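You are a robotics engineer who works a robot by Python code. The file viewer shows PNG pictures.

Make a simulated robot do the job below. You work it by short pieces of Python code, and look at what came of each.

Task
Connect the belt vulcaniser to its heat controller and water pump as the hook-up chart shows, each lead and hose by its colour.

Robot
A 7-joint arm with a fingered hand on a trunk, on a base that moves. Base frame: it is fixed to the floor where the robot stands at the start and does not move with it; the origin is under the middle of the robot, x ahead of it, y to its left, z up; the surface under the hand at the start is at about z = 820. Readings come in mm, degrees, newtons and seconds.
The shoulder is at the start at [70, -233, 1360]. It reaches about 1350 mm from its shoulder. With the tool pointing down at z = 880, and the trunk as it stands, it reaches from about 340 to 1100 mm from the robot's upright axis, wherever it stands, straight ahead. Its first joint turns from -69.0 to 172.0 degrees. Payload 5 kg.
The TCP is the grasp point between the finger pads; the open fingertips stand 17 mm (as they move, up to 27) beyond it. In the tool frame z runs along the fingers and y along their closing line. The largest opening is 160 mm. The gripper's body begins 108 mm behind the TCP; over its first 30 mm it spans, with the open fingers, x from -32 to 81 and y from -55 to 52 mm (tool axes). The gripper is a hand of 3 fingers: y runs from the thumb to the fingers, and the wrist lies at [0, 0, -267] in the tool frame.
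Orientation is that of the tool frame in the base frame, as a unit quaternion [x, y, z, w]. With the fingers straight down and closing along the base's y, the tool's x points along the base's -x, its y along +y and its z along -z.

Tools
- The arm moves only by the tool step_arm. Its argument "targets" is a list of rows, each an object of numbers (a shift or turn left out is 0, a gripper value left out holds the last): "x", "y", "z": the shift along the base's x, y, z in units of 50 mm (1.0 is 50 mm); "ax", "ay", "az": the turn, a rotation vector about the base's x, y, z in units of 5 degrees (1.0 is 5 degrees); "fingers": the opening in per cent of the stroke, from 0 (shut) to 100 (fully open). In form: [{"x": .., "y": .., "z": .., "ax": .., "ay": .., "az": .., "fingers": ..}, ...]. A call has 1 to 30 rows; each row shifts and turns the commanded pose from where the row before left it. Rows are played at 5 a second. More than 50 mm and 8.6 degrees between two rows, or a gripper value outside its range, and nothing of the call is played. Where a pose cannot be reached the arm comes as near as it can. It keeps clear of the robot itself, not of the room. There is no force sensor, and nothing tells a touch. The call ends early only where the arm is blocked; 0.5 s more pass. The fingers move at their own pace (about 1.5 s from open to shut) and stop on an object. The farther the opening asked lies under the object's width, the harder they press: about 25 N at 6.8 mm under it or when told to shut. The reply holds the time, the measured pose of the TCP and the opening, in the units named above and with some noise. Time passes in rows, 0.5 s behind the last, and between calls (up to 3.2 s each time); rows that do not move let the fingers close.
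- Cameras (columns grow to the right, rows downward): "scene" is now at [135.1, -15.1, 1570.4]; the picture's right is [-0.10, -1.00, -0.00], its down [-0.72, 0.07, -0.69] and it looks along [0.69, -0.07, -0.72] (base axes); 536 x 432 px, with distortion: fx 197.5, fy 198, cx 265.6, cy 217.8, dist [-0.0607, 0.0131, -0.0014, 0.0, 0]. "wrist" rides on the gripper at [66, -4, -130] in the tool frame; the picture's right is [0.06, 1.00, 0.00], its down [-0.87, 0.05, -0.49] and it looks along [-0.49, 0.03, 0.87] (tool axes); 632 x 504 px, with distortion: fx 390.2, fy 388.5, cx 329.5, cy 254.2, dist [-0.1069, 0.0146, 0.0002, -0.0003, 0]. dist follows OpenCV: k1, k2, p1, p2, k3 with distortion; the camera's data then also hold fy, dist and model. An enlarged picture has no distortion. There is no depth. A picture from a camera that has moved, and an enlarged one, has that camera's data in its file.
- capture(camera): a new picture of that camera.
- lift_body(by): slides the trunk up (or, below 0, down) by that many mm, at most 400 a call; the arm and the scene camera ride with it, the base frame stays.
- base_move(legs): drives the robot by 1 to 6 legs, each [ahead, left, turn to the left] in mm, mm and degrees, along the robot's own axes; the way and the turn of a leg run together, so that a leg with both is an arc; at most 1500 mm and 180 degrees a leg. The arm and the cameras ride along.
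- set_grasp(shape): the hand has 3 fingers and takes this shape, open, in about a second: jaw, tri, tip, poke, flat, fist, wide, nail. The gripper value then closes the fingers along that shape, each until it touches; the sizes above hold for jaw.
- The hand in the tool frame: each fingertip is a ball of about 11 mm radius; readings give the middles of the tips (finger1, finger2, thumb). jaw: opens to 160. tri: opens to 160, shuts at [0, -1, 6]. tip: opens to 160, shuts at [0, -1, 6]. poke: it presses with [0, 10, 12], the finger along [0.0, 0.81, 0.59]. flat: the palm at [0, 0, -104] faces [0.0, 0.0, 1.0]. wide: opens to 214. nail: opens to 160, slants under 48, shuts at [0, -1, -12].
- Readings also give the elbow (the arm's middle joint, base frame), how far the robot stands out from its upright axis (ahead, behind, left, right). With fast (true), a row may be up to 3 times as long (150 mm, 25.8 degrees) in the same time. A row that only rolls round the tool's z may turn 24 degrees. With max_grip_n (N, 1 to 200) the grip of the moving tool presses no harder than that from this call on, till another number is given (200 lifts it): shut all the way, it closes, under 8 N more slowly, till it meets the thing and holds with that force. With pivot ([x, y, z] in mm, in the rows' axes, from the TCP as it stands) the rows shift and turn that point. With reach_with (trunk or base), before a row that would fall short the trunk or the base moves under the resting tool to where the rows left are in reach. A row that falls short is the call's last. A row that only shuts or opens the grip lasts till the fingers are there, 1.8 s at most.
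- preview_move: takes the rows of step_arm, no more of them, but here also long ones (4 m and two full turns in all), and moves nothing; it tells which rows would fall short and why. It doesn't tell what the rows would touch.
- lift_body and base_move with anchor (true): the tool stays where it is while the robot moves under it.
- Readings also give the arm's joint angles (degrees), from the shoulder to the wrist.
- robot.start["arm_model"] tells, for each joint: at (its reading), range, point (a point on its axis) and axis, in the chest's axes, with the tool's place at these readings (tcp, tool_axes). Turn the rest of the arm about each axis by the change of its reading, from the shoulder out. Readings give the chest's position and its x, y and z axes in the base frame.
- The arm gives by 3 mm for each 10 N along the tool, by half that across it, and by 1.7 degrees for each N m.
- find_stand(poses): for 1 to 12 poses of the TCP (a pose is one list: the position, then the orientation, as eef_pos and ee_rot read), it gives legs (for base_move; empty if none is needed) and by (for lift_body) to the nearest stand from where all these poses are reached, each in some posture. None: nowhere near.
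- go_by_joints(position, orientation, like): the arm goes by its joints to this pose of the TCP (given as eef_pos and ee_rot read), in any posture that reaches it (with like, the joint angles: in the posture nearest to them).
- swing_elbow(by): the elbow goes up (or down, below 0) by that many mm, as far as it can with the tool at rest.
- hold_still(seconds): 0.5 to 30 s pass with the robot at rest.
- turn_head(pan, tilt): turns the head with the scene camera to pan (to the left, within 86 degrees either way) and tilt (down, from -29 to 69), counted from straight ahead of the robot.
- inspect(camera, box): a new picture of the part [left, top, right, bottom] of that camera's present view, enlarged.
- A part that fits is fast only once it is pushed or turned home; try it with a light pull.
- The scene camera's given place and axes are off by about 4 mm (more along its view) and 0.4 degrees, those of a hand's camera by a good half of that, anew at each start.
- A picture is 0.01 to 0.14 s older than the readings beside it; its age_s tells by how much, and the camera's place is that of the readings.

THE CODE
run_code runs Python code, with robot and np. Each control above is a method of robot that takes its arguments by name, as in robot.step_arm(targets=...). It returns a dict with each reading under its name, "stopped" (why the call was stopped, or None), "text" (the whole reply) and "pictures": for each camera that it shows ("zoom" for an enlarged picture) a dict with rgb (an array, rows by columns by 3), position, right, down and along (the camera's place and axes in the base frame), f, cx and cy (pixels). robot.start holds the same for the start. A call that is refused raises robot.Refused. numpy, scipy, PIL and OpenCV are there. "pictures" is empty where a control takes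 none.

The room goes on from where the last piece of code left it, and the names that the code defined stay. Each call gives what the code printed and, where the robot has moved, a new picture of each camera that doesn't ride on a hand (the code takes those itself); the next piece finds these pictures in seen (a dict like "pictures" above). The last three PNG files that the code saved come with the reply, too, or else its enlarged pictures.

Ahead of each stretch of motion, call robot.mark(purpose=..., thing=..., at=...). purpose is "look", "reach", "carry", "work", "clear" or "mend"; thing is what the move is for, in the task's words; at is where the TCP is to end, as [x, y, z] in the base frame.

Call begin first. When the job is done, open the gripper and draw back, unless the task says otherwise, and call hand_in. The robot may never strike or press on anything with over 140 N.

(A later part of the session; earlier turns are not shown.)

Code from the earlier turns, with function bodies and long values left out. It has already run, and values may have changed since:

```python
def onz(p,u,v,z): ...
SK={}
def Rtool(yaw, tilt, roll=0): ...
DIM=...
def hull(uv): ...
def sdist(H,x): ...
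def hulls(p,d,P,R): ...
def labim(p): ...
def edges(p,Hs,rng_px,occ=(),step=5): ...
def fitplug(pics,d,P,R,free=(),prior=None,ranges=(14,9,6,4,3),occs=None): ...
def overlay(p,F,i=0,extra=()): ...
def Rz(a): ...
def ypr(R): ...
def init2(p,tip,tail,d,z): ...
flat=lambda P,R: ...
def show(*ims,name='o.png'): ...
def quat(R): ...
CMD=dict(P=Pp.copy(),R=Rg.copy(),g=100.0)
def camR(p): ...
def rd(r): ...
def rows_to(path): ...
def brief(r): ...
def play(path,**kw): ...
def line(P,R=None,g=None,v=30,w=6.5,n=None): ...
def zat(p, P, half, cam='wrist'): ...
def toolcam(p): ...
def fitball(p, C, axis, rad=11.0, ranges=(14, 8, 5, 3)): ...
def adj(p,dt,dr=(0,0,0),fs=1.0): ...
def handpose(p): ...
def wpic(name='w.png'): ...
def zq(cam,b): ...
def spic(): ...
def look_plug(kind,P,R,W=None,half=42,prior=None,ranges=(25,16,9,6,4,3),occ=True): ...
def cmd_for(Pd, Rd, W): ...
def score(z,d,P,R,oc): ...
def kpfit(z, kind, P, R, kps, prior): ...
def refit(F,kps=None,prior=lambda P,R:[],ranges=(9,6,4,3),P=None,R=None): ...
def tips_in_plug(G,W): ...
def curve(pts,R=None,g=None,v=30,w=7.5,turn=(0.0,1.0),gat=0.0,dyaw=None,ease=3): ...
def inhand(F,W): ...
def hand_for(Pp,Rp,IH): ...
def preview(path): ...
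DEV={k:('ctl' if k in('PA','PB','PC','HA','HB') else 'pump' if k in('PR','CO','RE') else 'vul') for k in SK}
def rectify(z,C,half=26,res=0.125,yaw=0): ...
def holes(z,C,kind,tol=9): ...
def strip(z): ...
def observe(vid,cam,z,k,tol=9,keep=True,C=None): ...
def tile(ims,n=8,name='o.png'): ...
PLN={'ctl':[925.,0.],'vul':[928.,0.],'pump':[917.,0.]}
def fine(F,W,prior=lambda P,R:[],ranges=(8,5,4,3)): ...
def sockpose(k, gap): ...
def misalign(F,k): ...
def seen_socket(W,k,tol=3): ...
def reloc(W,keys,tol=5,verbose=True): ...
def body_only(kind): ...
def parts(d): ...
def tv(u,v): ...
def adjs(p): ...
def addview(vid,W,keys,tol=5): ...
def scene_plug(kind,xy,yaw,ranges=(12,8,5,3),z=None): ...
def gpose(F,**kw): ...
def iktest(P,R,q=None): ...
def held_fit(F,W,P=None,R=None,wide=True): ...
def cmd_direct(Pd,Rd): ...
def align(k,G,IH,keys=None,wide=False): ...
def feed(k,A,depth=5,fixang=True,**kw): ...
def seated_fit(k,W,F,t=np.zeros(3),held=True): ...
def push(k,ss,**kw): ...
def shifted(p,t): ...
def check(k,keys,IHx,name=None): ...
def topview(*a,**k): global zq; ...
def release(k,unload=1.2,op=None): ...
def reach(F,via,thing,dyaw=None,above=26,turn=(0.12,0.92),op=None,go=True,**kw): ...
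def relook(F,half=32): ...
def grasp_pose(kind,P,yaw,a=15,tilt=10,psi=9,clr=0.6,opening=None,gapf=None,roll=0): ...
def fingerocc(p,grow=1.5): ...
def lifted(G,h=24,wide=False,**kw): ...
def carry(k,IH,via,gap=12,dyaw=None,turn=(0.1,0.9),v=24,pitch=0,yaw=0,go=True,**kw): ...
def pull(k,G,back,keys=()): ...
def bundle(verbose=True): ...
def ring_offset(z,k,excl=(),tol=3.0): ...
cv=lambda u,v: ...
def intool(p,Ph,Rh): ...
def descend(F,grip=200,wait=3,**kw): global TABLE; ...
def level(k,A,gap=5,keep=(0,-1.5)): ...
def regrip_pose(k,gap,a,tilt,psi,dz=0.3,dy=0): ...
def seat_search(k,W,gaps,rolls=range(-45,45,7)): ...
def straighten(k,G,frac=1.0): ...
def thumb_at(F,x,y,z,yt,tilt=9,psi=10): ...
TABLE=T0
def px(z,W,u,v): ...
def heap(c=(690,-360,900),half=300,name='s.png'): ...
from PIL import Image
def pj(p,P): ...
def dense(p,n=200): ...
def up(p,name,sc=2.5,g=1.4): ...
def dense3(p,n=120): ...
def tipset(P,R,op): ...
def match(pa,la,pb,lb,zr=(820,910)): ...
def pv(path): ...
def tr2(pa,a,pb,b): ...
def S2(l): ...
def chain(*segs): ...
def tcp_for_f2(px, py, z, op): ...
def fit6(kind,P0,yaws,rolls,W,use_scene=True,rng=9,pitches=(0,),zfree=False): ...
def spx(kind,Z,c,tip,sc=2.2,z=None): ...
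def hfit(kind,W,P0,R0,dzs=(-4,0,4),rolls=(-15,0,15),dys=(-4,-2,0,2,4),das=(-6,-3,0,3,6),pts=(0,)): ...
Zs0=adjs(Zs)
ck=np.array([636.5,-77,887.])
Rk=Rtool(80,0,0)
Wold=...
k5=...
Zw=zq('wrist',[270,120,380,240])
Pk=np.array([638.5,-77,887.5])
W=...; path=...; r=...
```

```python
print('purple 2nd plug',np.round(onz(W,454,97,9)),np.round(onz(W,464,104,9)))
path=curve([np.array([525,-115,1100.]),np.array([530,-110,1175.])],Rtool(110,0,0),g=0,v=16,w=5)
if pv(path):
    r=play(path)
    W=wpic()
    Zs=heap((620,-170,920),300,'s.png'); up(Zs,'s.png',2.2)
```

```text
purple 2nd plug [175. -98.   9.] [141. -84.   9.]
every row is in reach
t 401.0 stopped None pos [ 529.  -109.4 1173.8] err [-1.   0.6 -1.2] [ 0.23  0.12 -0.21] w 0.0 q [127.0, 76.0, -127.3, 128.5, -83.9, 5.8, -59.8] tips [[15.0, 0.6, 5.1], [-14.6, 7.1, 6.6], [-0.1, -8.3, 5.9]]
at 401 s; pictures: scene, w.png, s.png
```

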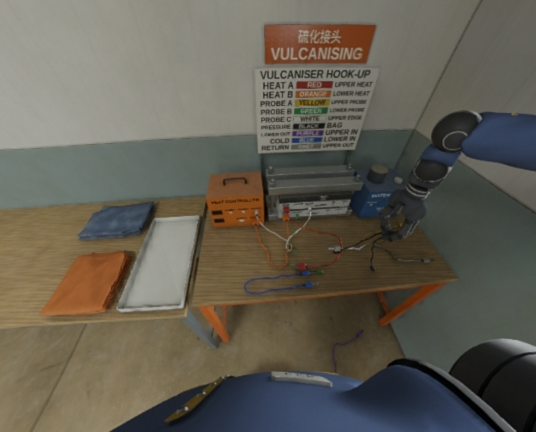

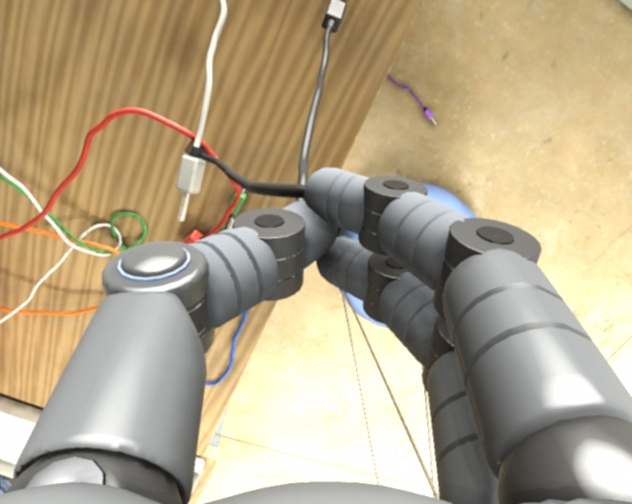

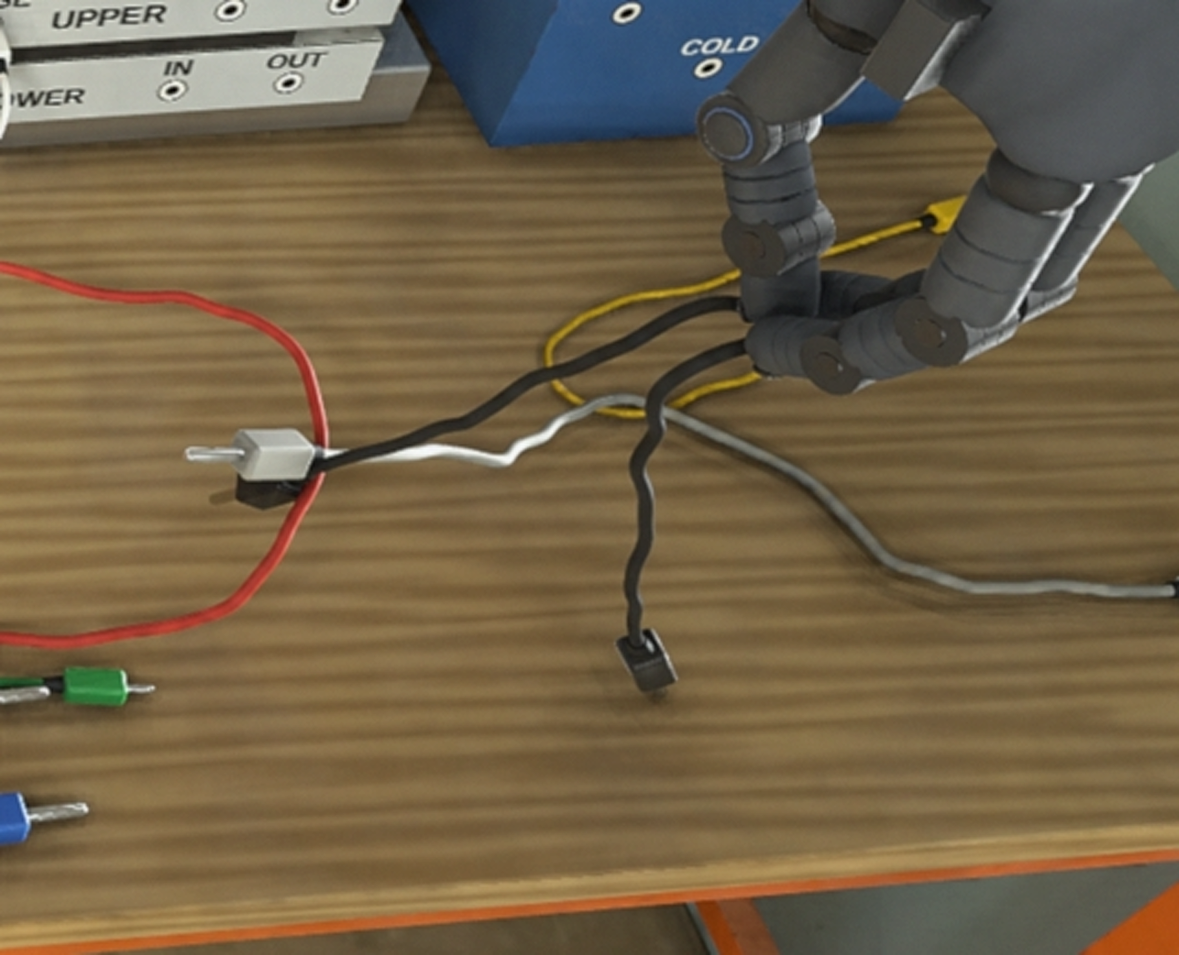

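```python
path=curve([np.array([552,-125,1200.]),np.array([570,-215,1135.]),np.array([575,-320,1000.])],Rtool(150,0,0),g=0,v=18,w=6,turn=(0,0.5))
if pv(path):
    robot.mark(purpose='mend',thing='black hose: lay it on the front strip of the bench',at=[575,-385,865])
    r=play(path)
    W=wpic()
    Zs=heap((620,-200,880),300,'s.png'); up(Zs,'s.png',2.2)
```

```text
every row is in reach
t 406.0 stopped None pos [ 576.8 -319.9 1000.6] err [1.8 0.1 0.6] [ 0.47 -0.01  0.09] w 0.0 q [106.7, 81.8, -125.7, 100.9, -70.6, -1.2, -131.9] tips [[14.4, -0.7, 5.0], [-14.6, 7.1, 6.6], [-0.1, -8.3, 5.9]]
at 406 s; pictures: scene, w.png, s.png
```

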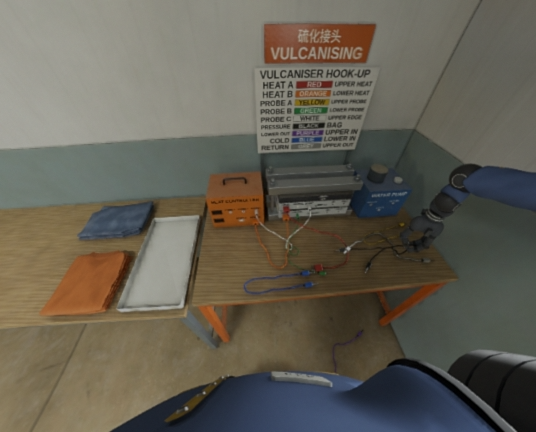

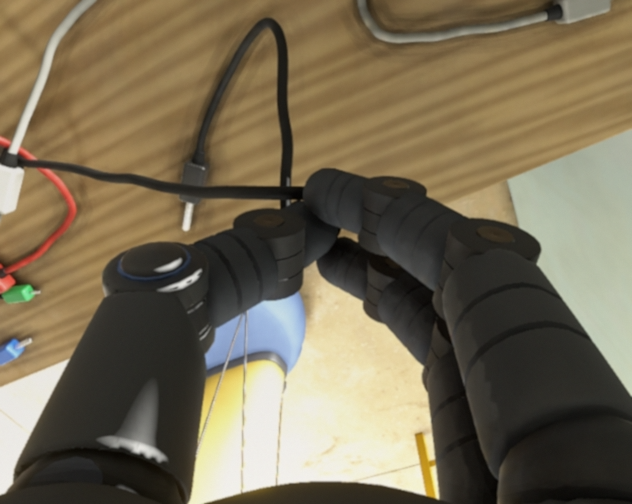

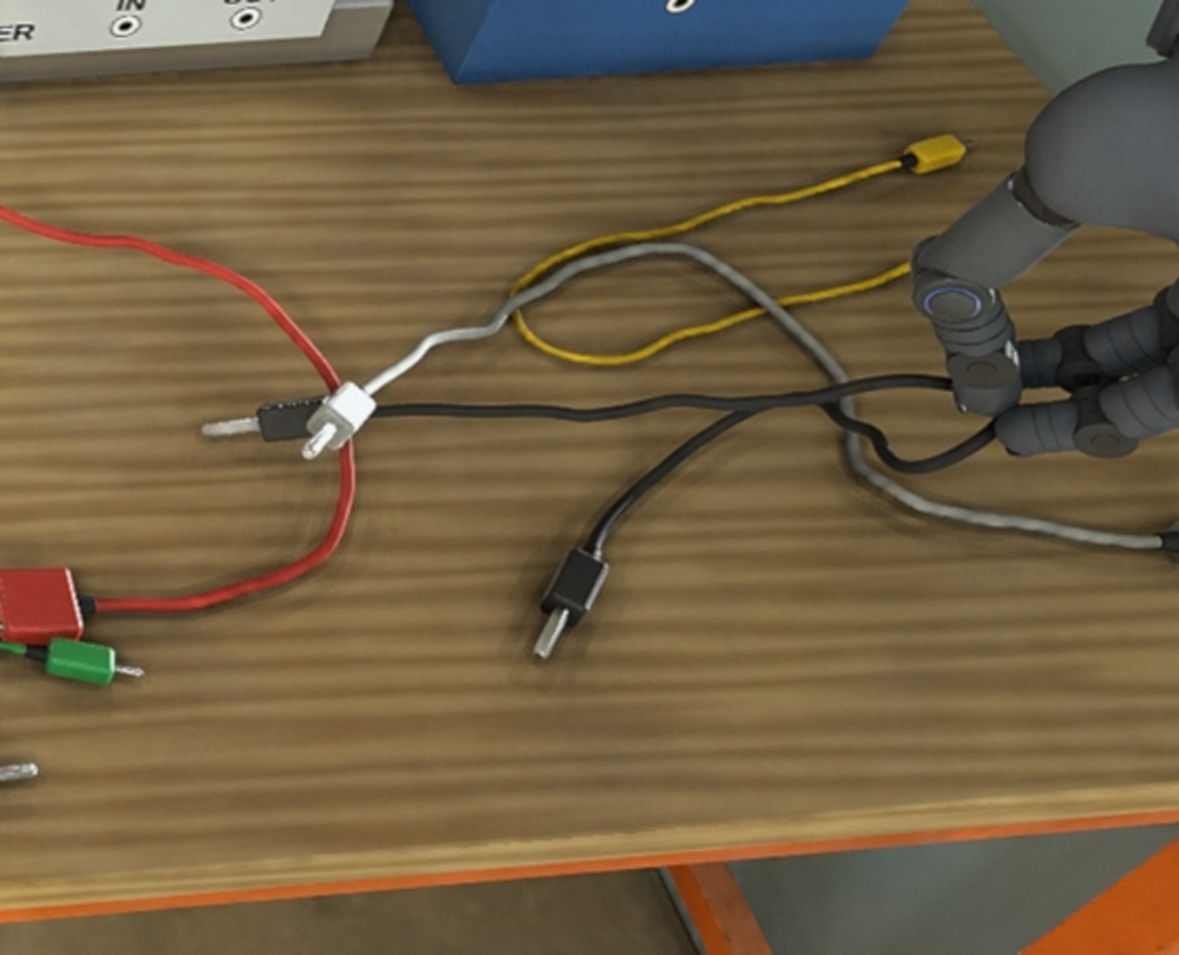

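```python
Zs=heap((700,-80,850),75,'s.png'); up(Zs,'s.png',2.4)
Zw=zq('wrist',[0,110,150,250]); up(Zw,'zw.png',1.4,1.3)
```

```text
at 406 s; pictures: s.png, zw.png
```

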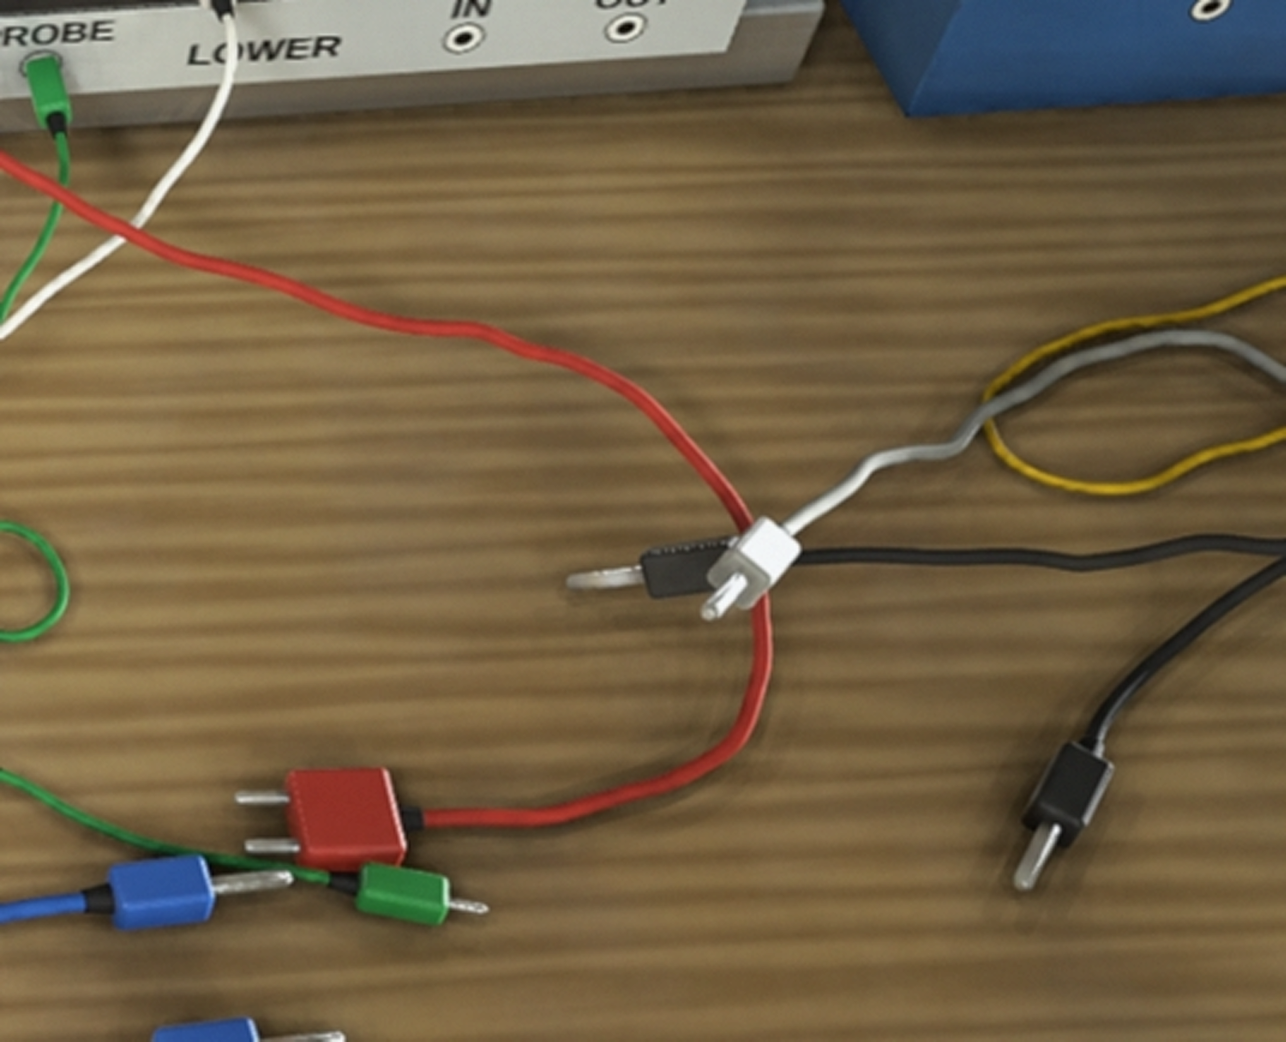

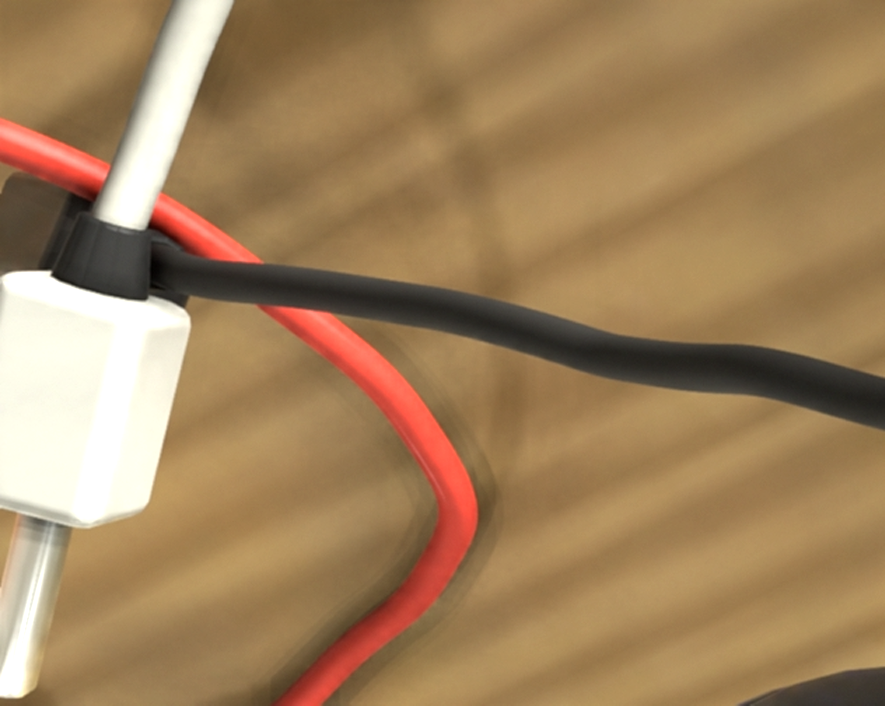

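```python
path=curve([np.array([570,-275,1090.]),np.array([565,-270,1175.]),np.array([560,-365,1165.])],Rtool(150,0,0),g=0,v=18,w=6)
if pv(path):
    r=play(path)
    W=wpic()
    Zs=heap((620,-220,900),300,'s.png'); up(Zs,'s.png',2.2)
```

```text
would fall short: row 12, 13, 14, 15, 16, 18 (row 12: joint 3, 5 at its end (1 is at the shoulder); short by 6.0 mm and 0.0 degrees; another posture of the arm reaches the last pose; with reach_with the robot looks for a place from which the rows are in reach)
at 406 s; pictures: scene
```

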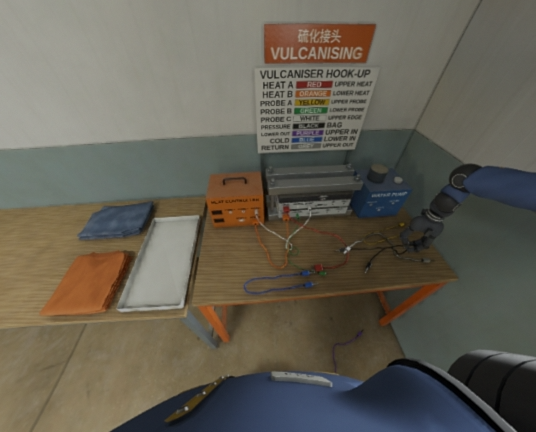

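```python
path=curve([np.array([572,-278,1090.]),np.array([570,-275,1170.]),np.array([565,-365,1160.])],Rtool(148,-16,0),g=0,v=18,w=6,turn=(0,0.5))
if pv(path):
    r=play(path)
    W=wpic()
    Zs=heap((620,-220,900),300,'s.png'); up(Zs,'s.png',2.2)
```

```text
every row is in reach
t 414.1 stopped None pos [ 565.2 -363.9 1159.3] err [ 0.2  1.1 -0.7] [ 0.09  0.05 -0.25] w 0.0 q [108.7, 94.0, -105.5, 112.0, -83.0, -12.5, -130.8] tips [[15.0, -1.4, 3.2], [-15.1, -0.9, 3.6], [-0.4, -1.8, 2.5]]
at 415 s; pictures: scene, w.png, s.png
```

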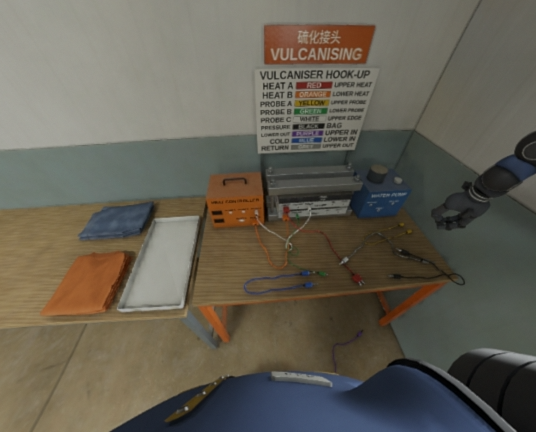

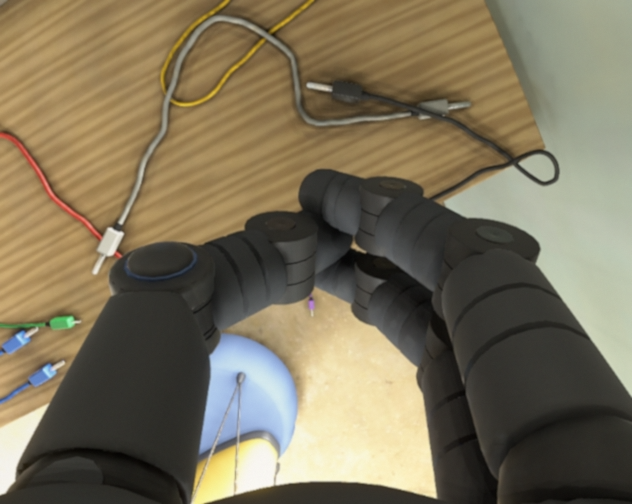

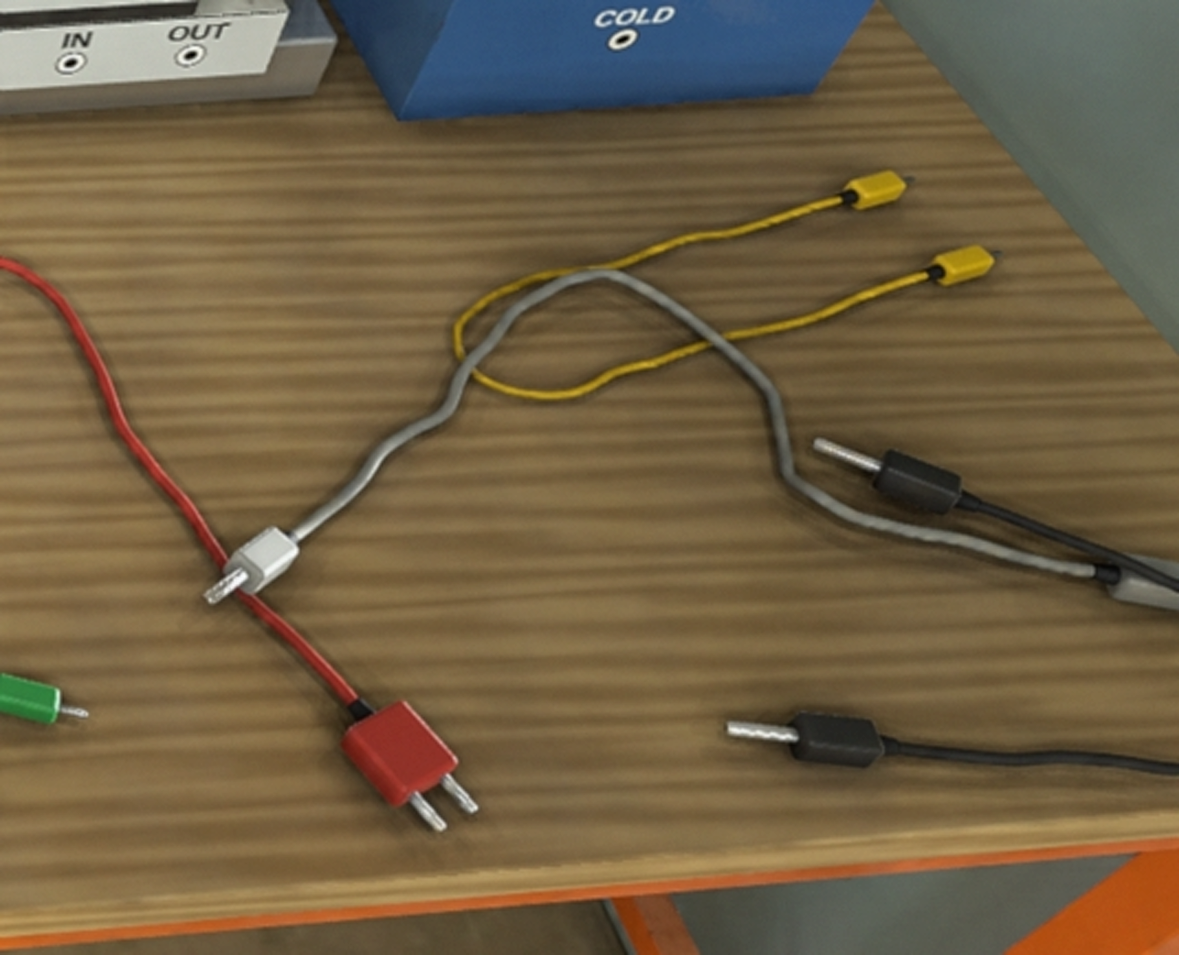

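```python
F=spx('heat',Zs,(400,755),(458,820))
Pg,Rg=gpose(F); print(Pg,ypr(Rg@Rtool(0,0).T))
path=curve([np.array([545,-290,1050.]),Pg+[0,-10,80],Pg+[0,0,26]],Rg,g=42/1.6,turn=(0.1,0.9),w=8,ease=2.5,dyaw=60)
pv(path)
Z2=heap((520,-520,830),75,'s.png'); up(Z2,'s.png',2.2)
```

```text
guess [ 541.17 -117.29  828.8 ] -159
scene heat [ 532.49 -117.84  828.8 ] -158.5 rms 0.34
[ 540.01 -113.53  839.31] [-147.52  -10.     -0.  ]
every row is in reach
at 419 s; pictures: scene, f.png, s.png
```

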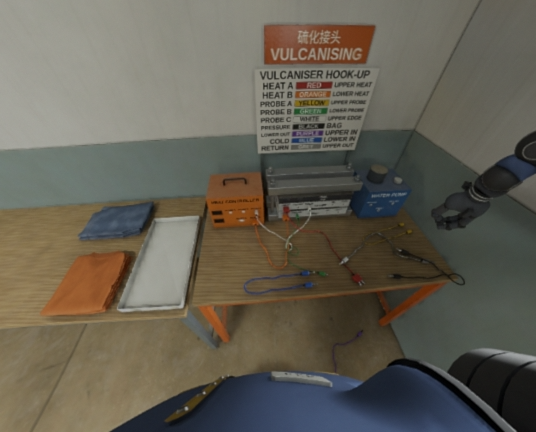

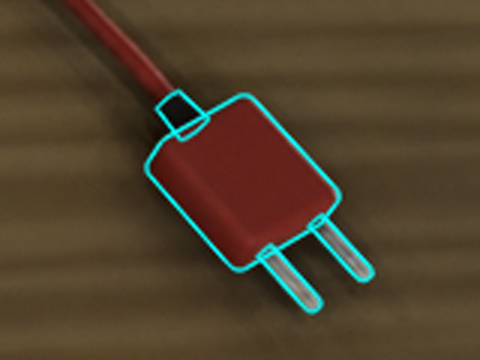

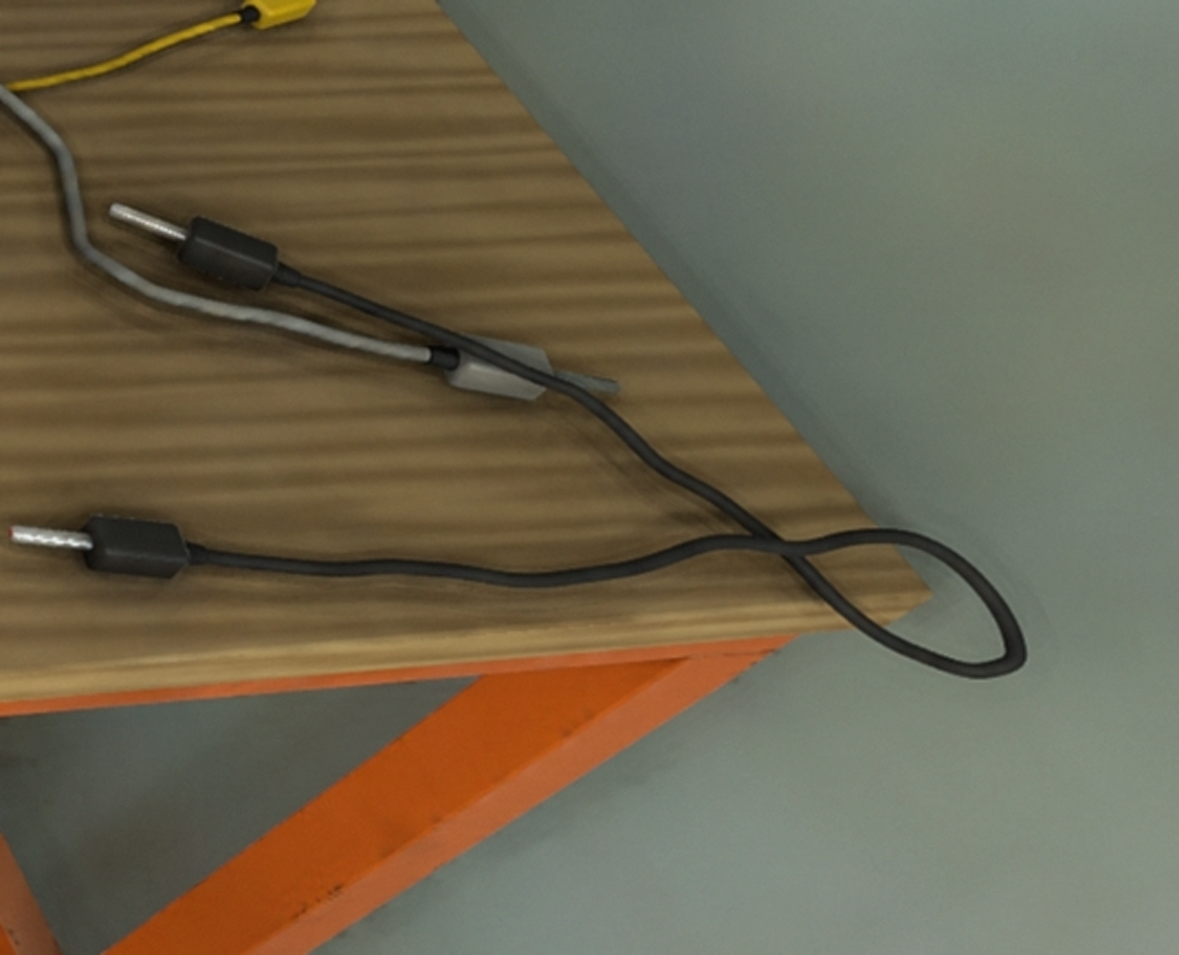

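```python
robot.mark(purpose='reach',thing='red lead plug',at=[float(x) for x in Pg])
r=play(path,max_grip_n=200)
F=relook(F)
```

```text
t 422.5 stopped None pos [ 539.  -111.8  865.7] err [-1.01  1.73  0.39] [-0.01  0.5  -0.32] w 40.9 q [86.5, 62.5, -122.4, 109.2, -66.8, -10.5, -166.7] tips [[15.5, 31.1, 5.7], [-14.7, 31.1, 6.9], [0.4, -33.5, 5.1]]
relook [ 534.53 -116.72  829.75] [-159.03   -0.24   -0.  ] rms 0.61 score 9.4 hand-cmd [0.18 1.34 0.54]
at 422 s; pictures: scene, w.png, o.png
```

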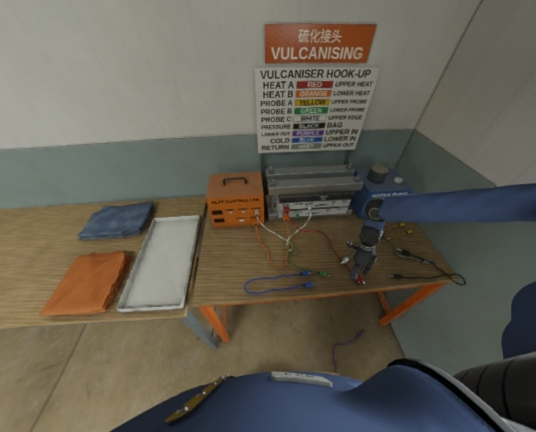

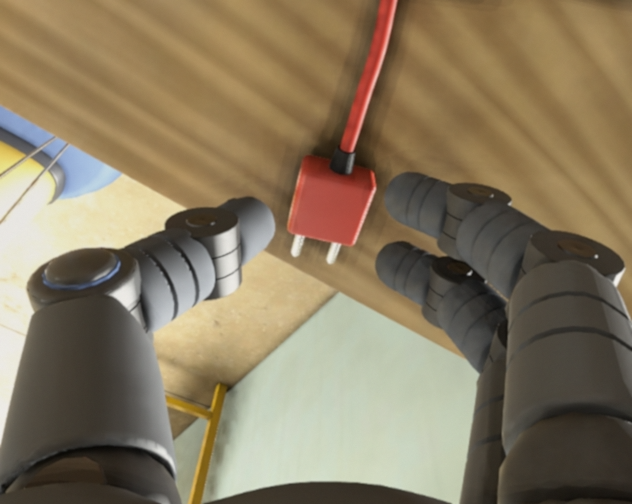

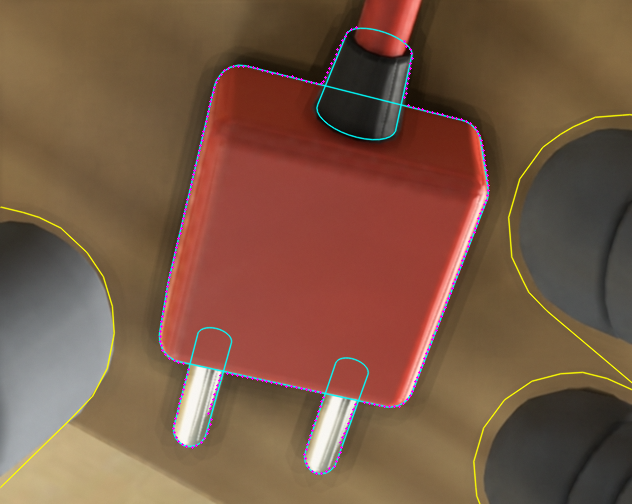

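```python
def spx(kind,Z,c,tip,sc=2.2,z=None):
    zz=TABLE+DIM[kind]['H']/2 if z is None else z
    a=np.ravel(onz(Z,c[0]/sc,c[1]/sc,zz)); b=np.ravel(onz(Z,tip[0]/sc,tip[1]/sc,zz)); yw=np.degrees(np.arctan2(b[1]-a[1],b[0]-a[0])); print('guess',a,round(yw))
    F=scene_plug(kind,a[:2],yw,z=z); Image.fromarray(F['im']).save('f.png'); return F
G=descend(F,grip=25,wait=5,tilt=9)
robot.mark(purpose='carry',thing='red lead plug to HEAT A',at=[float(x) for x in SK['HA']-[25,0,-10]])
L=lifted(G,24)
```

```text
descend by [  1.85  -0.32 -25.83] to [ 541.86 -113.85  839.48]
t 425.6 stopped None pos [ 542.9 -114.4  839.7] err [ 1.04 -0.55  0.22] [-0.08  0.04 -0.3 ] w 27.6 q [84.4, 61.9, -123.1, 107.4, -63.1, -11.8, -167.6] tips [[14.9, 17.7, 6.9], [-15.0, 25.8, 6.3], [-0.3, -26.2, 3.8]]
held [ 533.38 -117.6   830.25] [-160.06   -0.36   -1.34] rms 0.5 score 9.2 tips [[-26.5, 12.9, 2.3], [0.8, 26.7, 7.7], [-3.3, -27.3, 6.7]]
fine heat P [ 533.35 -117.65  830.21] ypr [-160.05   -0.45   -1.18] rms 0.64 n 343
tips [[-26.5, 12.9, 2.3], [0.7, 26.7, 7.7], [-3.4, -27.3, 6.8]] hand-cmd [-0.06  1.02  1.74]
t 426.9 stopped None pos [ 542.3 -114.2  863.5] err [ 0.44 -0.35  0.02] [-0.07  0.4  -0.32] w 25.6 q [86.0, 62.9, -122.4, 108.8, -65.4, -10.9, -167.2] tips [[14.3, 16.9, 5.8], [-15.4, 25.3, 5.5], [0.2, -22.5, 4.0]]
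fine heat P [ 535.51 -119.01  851.87] ypr [-162.25   -2.1    -6.22] rms 0.85 n 197
shift in hand [ 0.19  1.11 -0.52] [ 5.42 -0.19  1.47] tips [[-25.8, 9.8, 4.4], [0.8, 24.4, 10.1], [-3.0, -25.3, 4.0]]
at 427 s; pictures: scene, w.png, o.png
```

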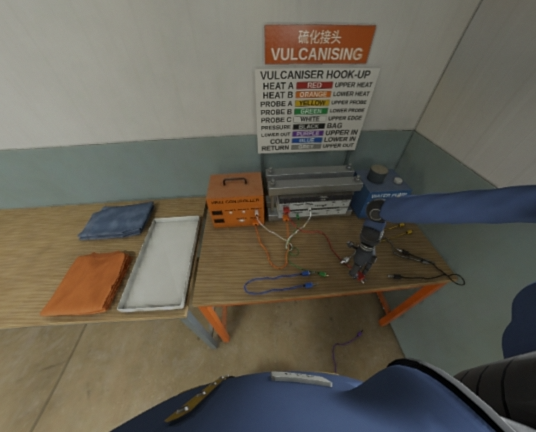

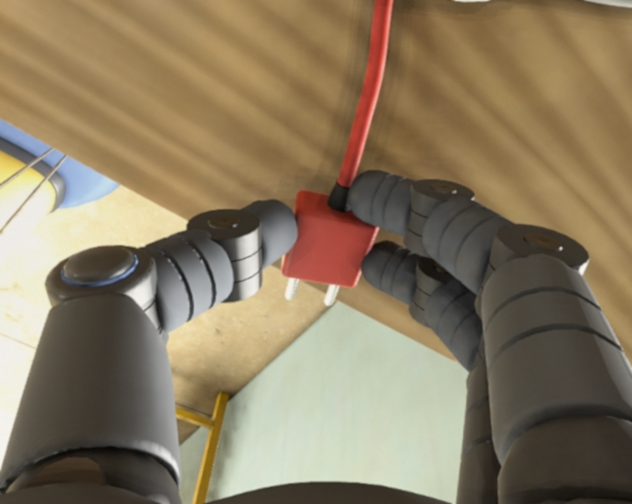

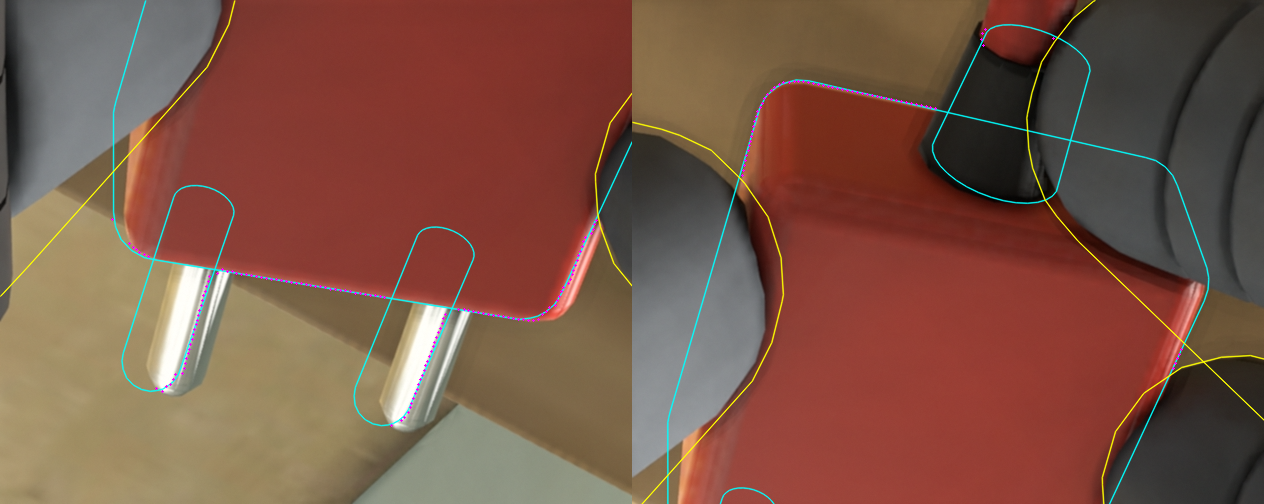

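```python
L=hfit('heat',L['W'],L['P'],Rz(-160),dzs=(0,2),rolls=(0,),dys=(-1,0.5,2,3.5),das=(-2,0,2))
```

```text
fine heat P [ 535.92 -119.28  852.11] ypr [-159.52   -2.21   -3.25] rms 0.6 n 299
tips [[-25.0, 10.8, 3.7], [2.3, 24.5, 8.5], [-3.8, -25.3, 5.1]]
at 427 s; pictures: o.png
```

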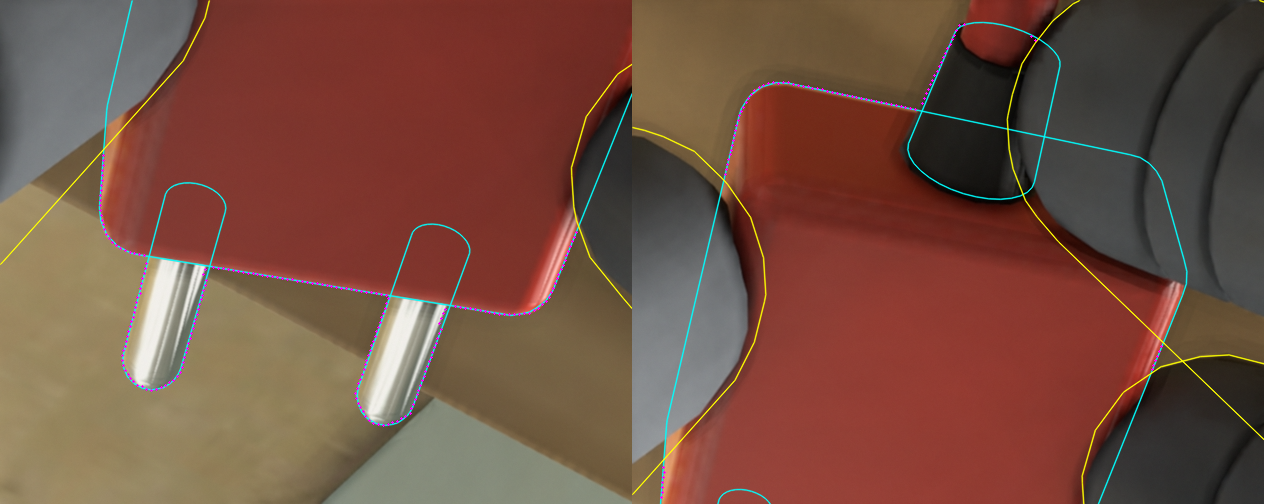

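```python
path=carry('HA',L['IH'],[np.array([545,-30,905.]),np.array([600,140,985.]),np.array([715,330,1000.]),np.array([815,425,915.])],gap=10,dyaw=-200,turn=(0.08,0.9),go=False)
if pv(path):
    r=play(path)
    A=align('HA',L,L['IH'],keys=['HA','PB'])
    Zs=heap((700,150,860),380,'s.png'); up(Zs,'s.png',2.2)
```

```text
hand ypr [ 9.56 -7.74  3.42] [884.45 424.46 880.32]
rows 37
every row is in reach
fingertips at the last pose, as now bent (base frame): [[758.0, 419.0, 944.0], [783.0, 437.0, 949.0], [787.0, 387.0, 946.0]]
every row is in reach
t 436.6 stopped None pos [884.4 424.2 881.5] err [-0.05 -0.26  1.18] [-0.25 -0.17  0.08] w 25.4 q [75.8, 12.8, -98.0, 69.6, -66.8, -12.9, 45.1] tips [[14.3, 16.9, 5.8], [-15.4, 25.3, 5.5], [0.2, -22.5, 4.0]]
reloc ['HA', 'PB'] [-0.77 -0.53 -0.03] res [0.04, 0.07, 0.1] sd [0.16 0.04 0.13]
fine heat P [895.58 428.09 869.8 ] ypr [-0.58 -0.95 -0.83] rms 0.62 n 302
shift in hand [-0.95 -0.57  0.41] [ 0.57 -0.54 -0.69] tips [[-25.9, 11.4, 4.5], [1.6, 24.8, 9.1], [-5.1, -25.0, 5.2]]
HA tip - socket (along, left, up) [-8.19  0.09  0.96] angles [ 0.56 -0.95 -0.83]
hand-cmd [0.68 0.13 0.14]
at 437 s; pictures: scene, w.png, o.png, s.png
```

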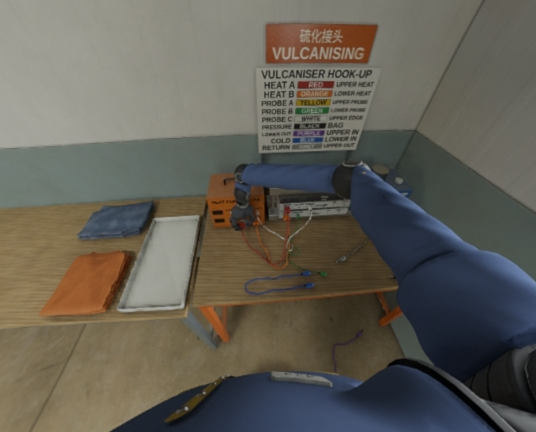

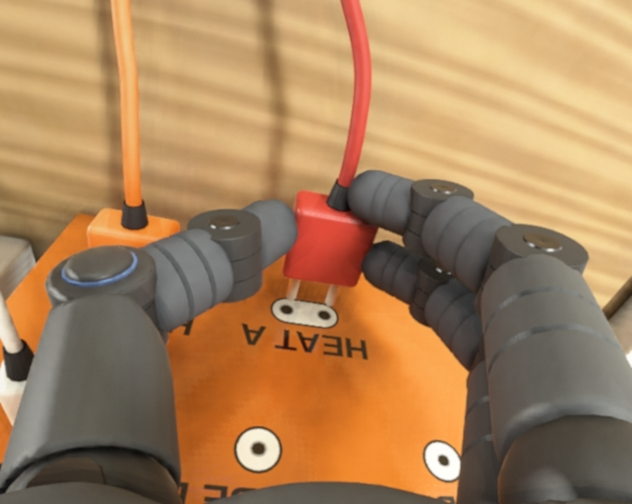

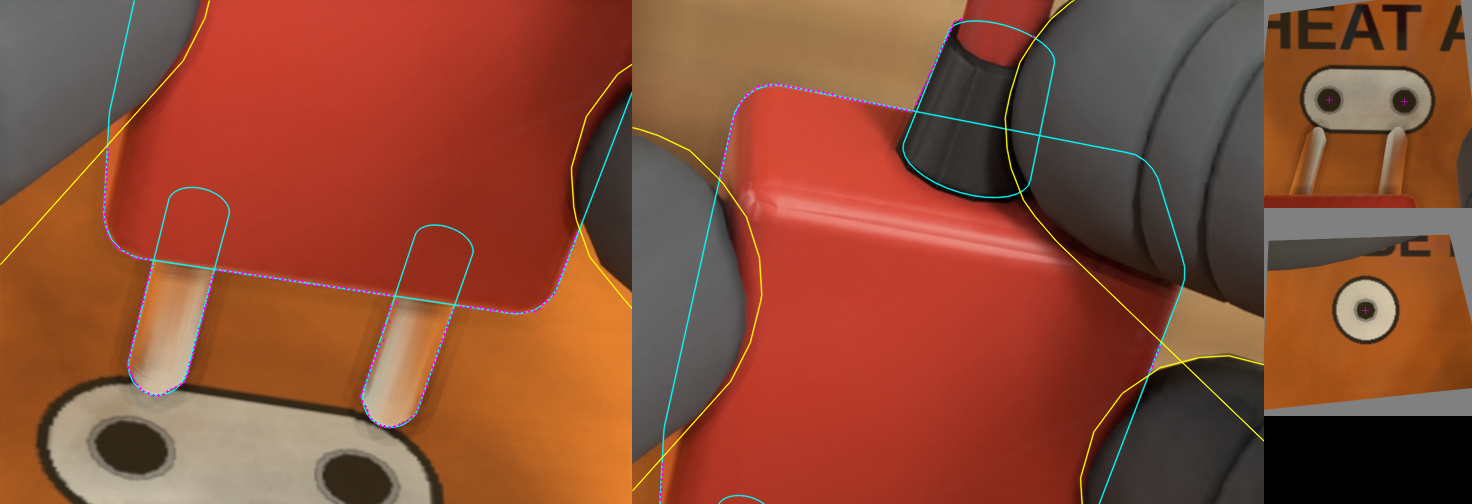

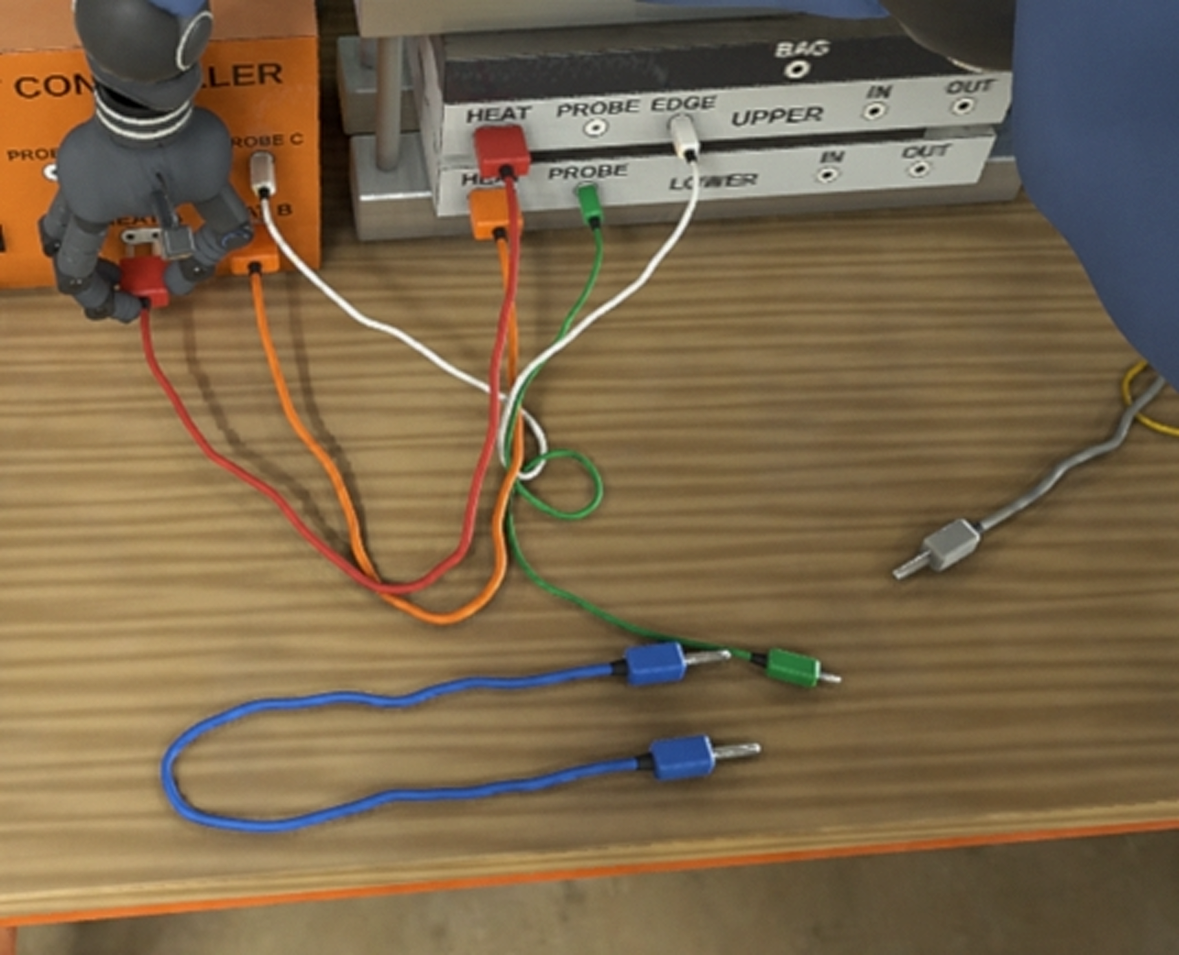

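```python
robot.mark(purpose='work',thing='press the red plug into HEAT A',at=[float(x) for x in CMD['P']+[28,0,0]])
feed('HA',A,depth=7)
C=check('HA',['PB'],A['IH'])
```

```text
correction [-0.   -0.25 -1.01] [ 0.83 -0.01  0.01]
t 438.1 stopped None pos [899.  422.6 879.2] err [-0.64 -1.31 -0.11] [-0.02 -0.42  0.12] w 25.4 q [75.6, 12.4, -97.7, 67.0, -65.6, -11.7, 42.9] tips [[14.3, 16.9, 5.8], [-15.4, 25.3, 5.5], [0.2, -22.5, 4.0]]
HA face of plug - socket [-12.49  -0.2   -0.25] angles [ 0.35 -2.64  0.02] rms 0.57 n 208
ring [-0.4   0.32] score 0.41 161 t [-0.2  -0.22 -0.44] -> [-0.77 -0.06 -0.13]
HA face of plug - socket [-13.03  -0.06   0.02] angles [ 0.32 -2.66  0.04] rms 0.58 n 208
hand - cmd [-0.58  0.31 -0.46] tips [[-25.8, 11.3, 4.9], [1.7, 24.8, 8.7], [-4.8, -25.0, 4.9]]
at 438 s; pictures: scene, o.png
```

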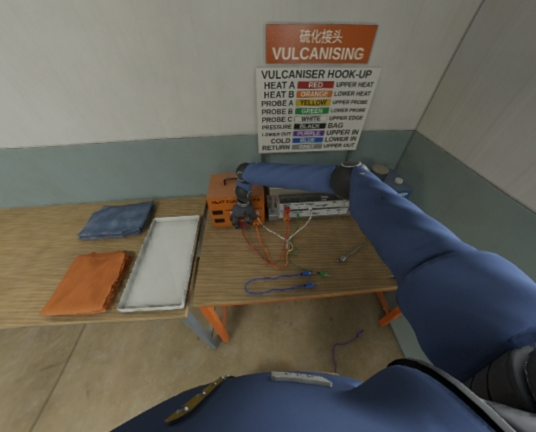

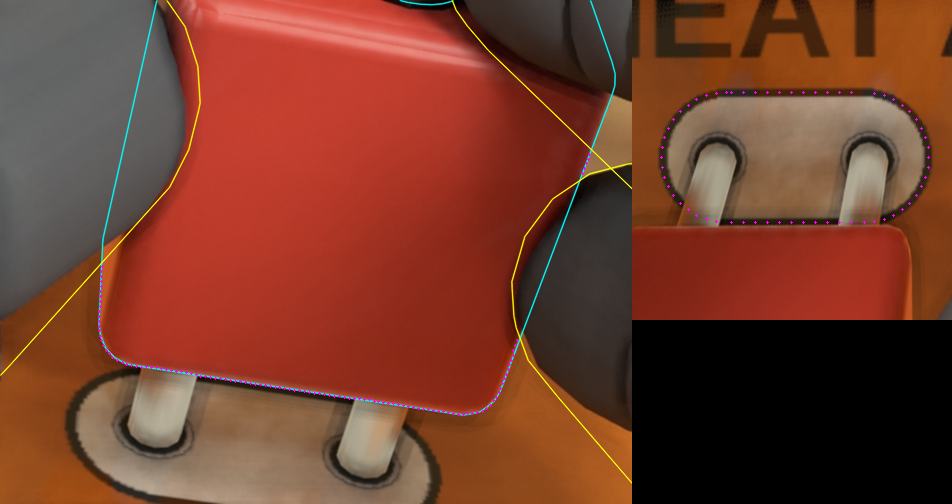

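```python
n=Rz(PLN[DEV['HA']][1])[:,0]; P0=CMD['P'].copy()
play([(P0+n*s+[0,0,0.6],CMD['R'],None) for s in (3,6.5,10,13,15.6,17.6,17.6)])
C=check('HA',['PB'],C['IH'])
```

```text
t 439.6 stopped None pos [913.2 425.  880.2] err [-4.04  1.44  0.29] [-0.07  0.15  0.14] w 25.4 q [75.8, 11.1, -97.7, 63.4, -65.8, -10.1, 40.8] tips [[14.3, 16.9, 5.8], [-15.4, 25.3, 5.5], [0.2, -22.5, 4.0]]
HA face of plug - socket [-0.52 -0.06  0.35] angles [ 0.47 -0.5   0.2 ] rms 0.48 n 204
ring [-0.64  0.08] score 0.45 47 t [0.45 0.4  0.84] -> [0.19 0.78 1.06]
HA face of plug - socket [-0.78  0.31  0.55] angles [ 0.47 -0.46  0.18] rms 0.55 n 204
hand - cmd [-5.23  0.71  0.14] tips [[-25.3, 11.4, 4.0], [2.1, 24.9, 8.6], [-4.3, -24.9, 4.7]]
at 440 s; pictures: scene, o.png
```

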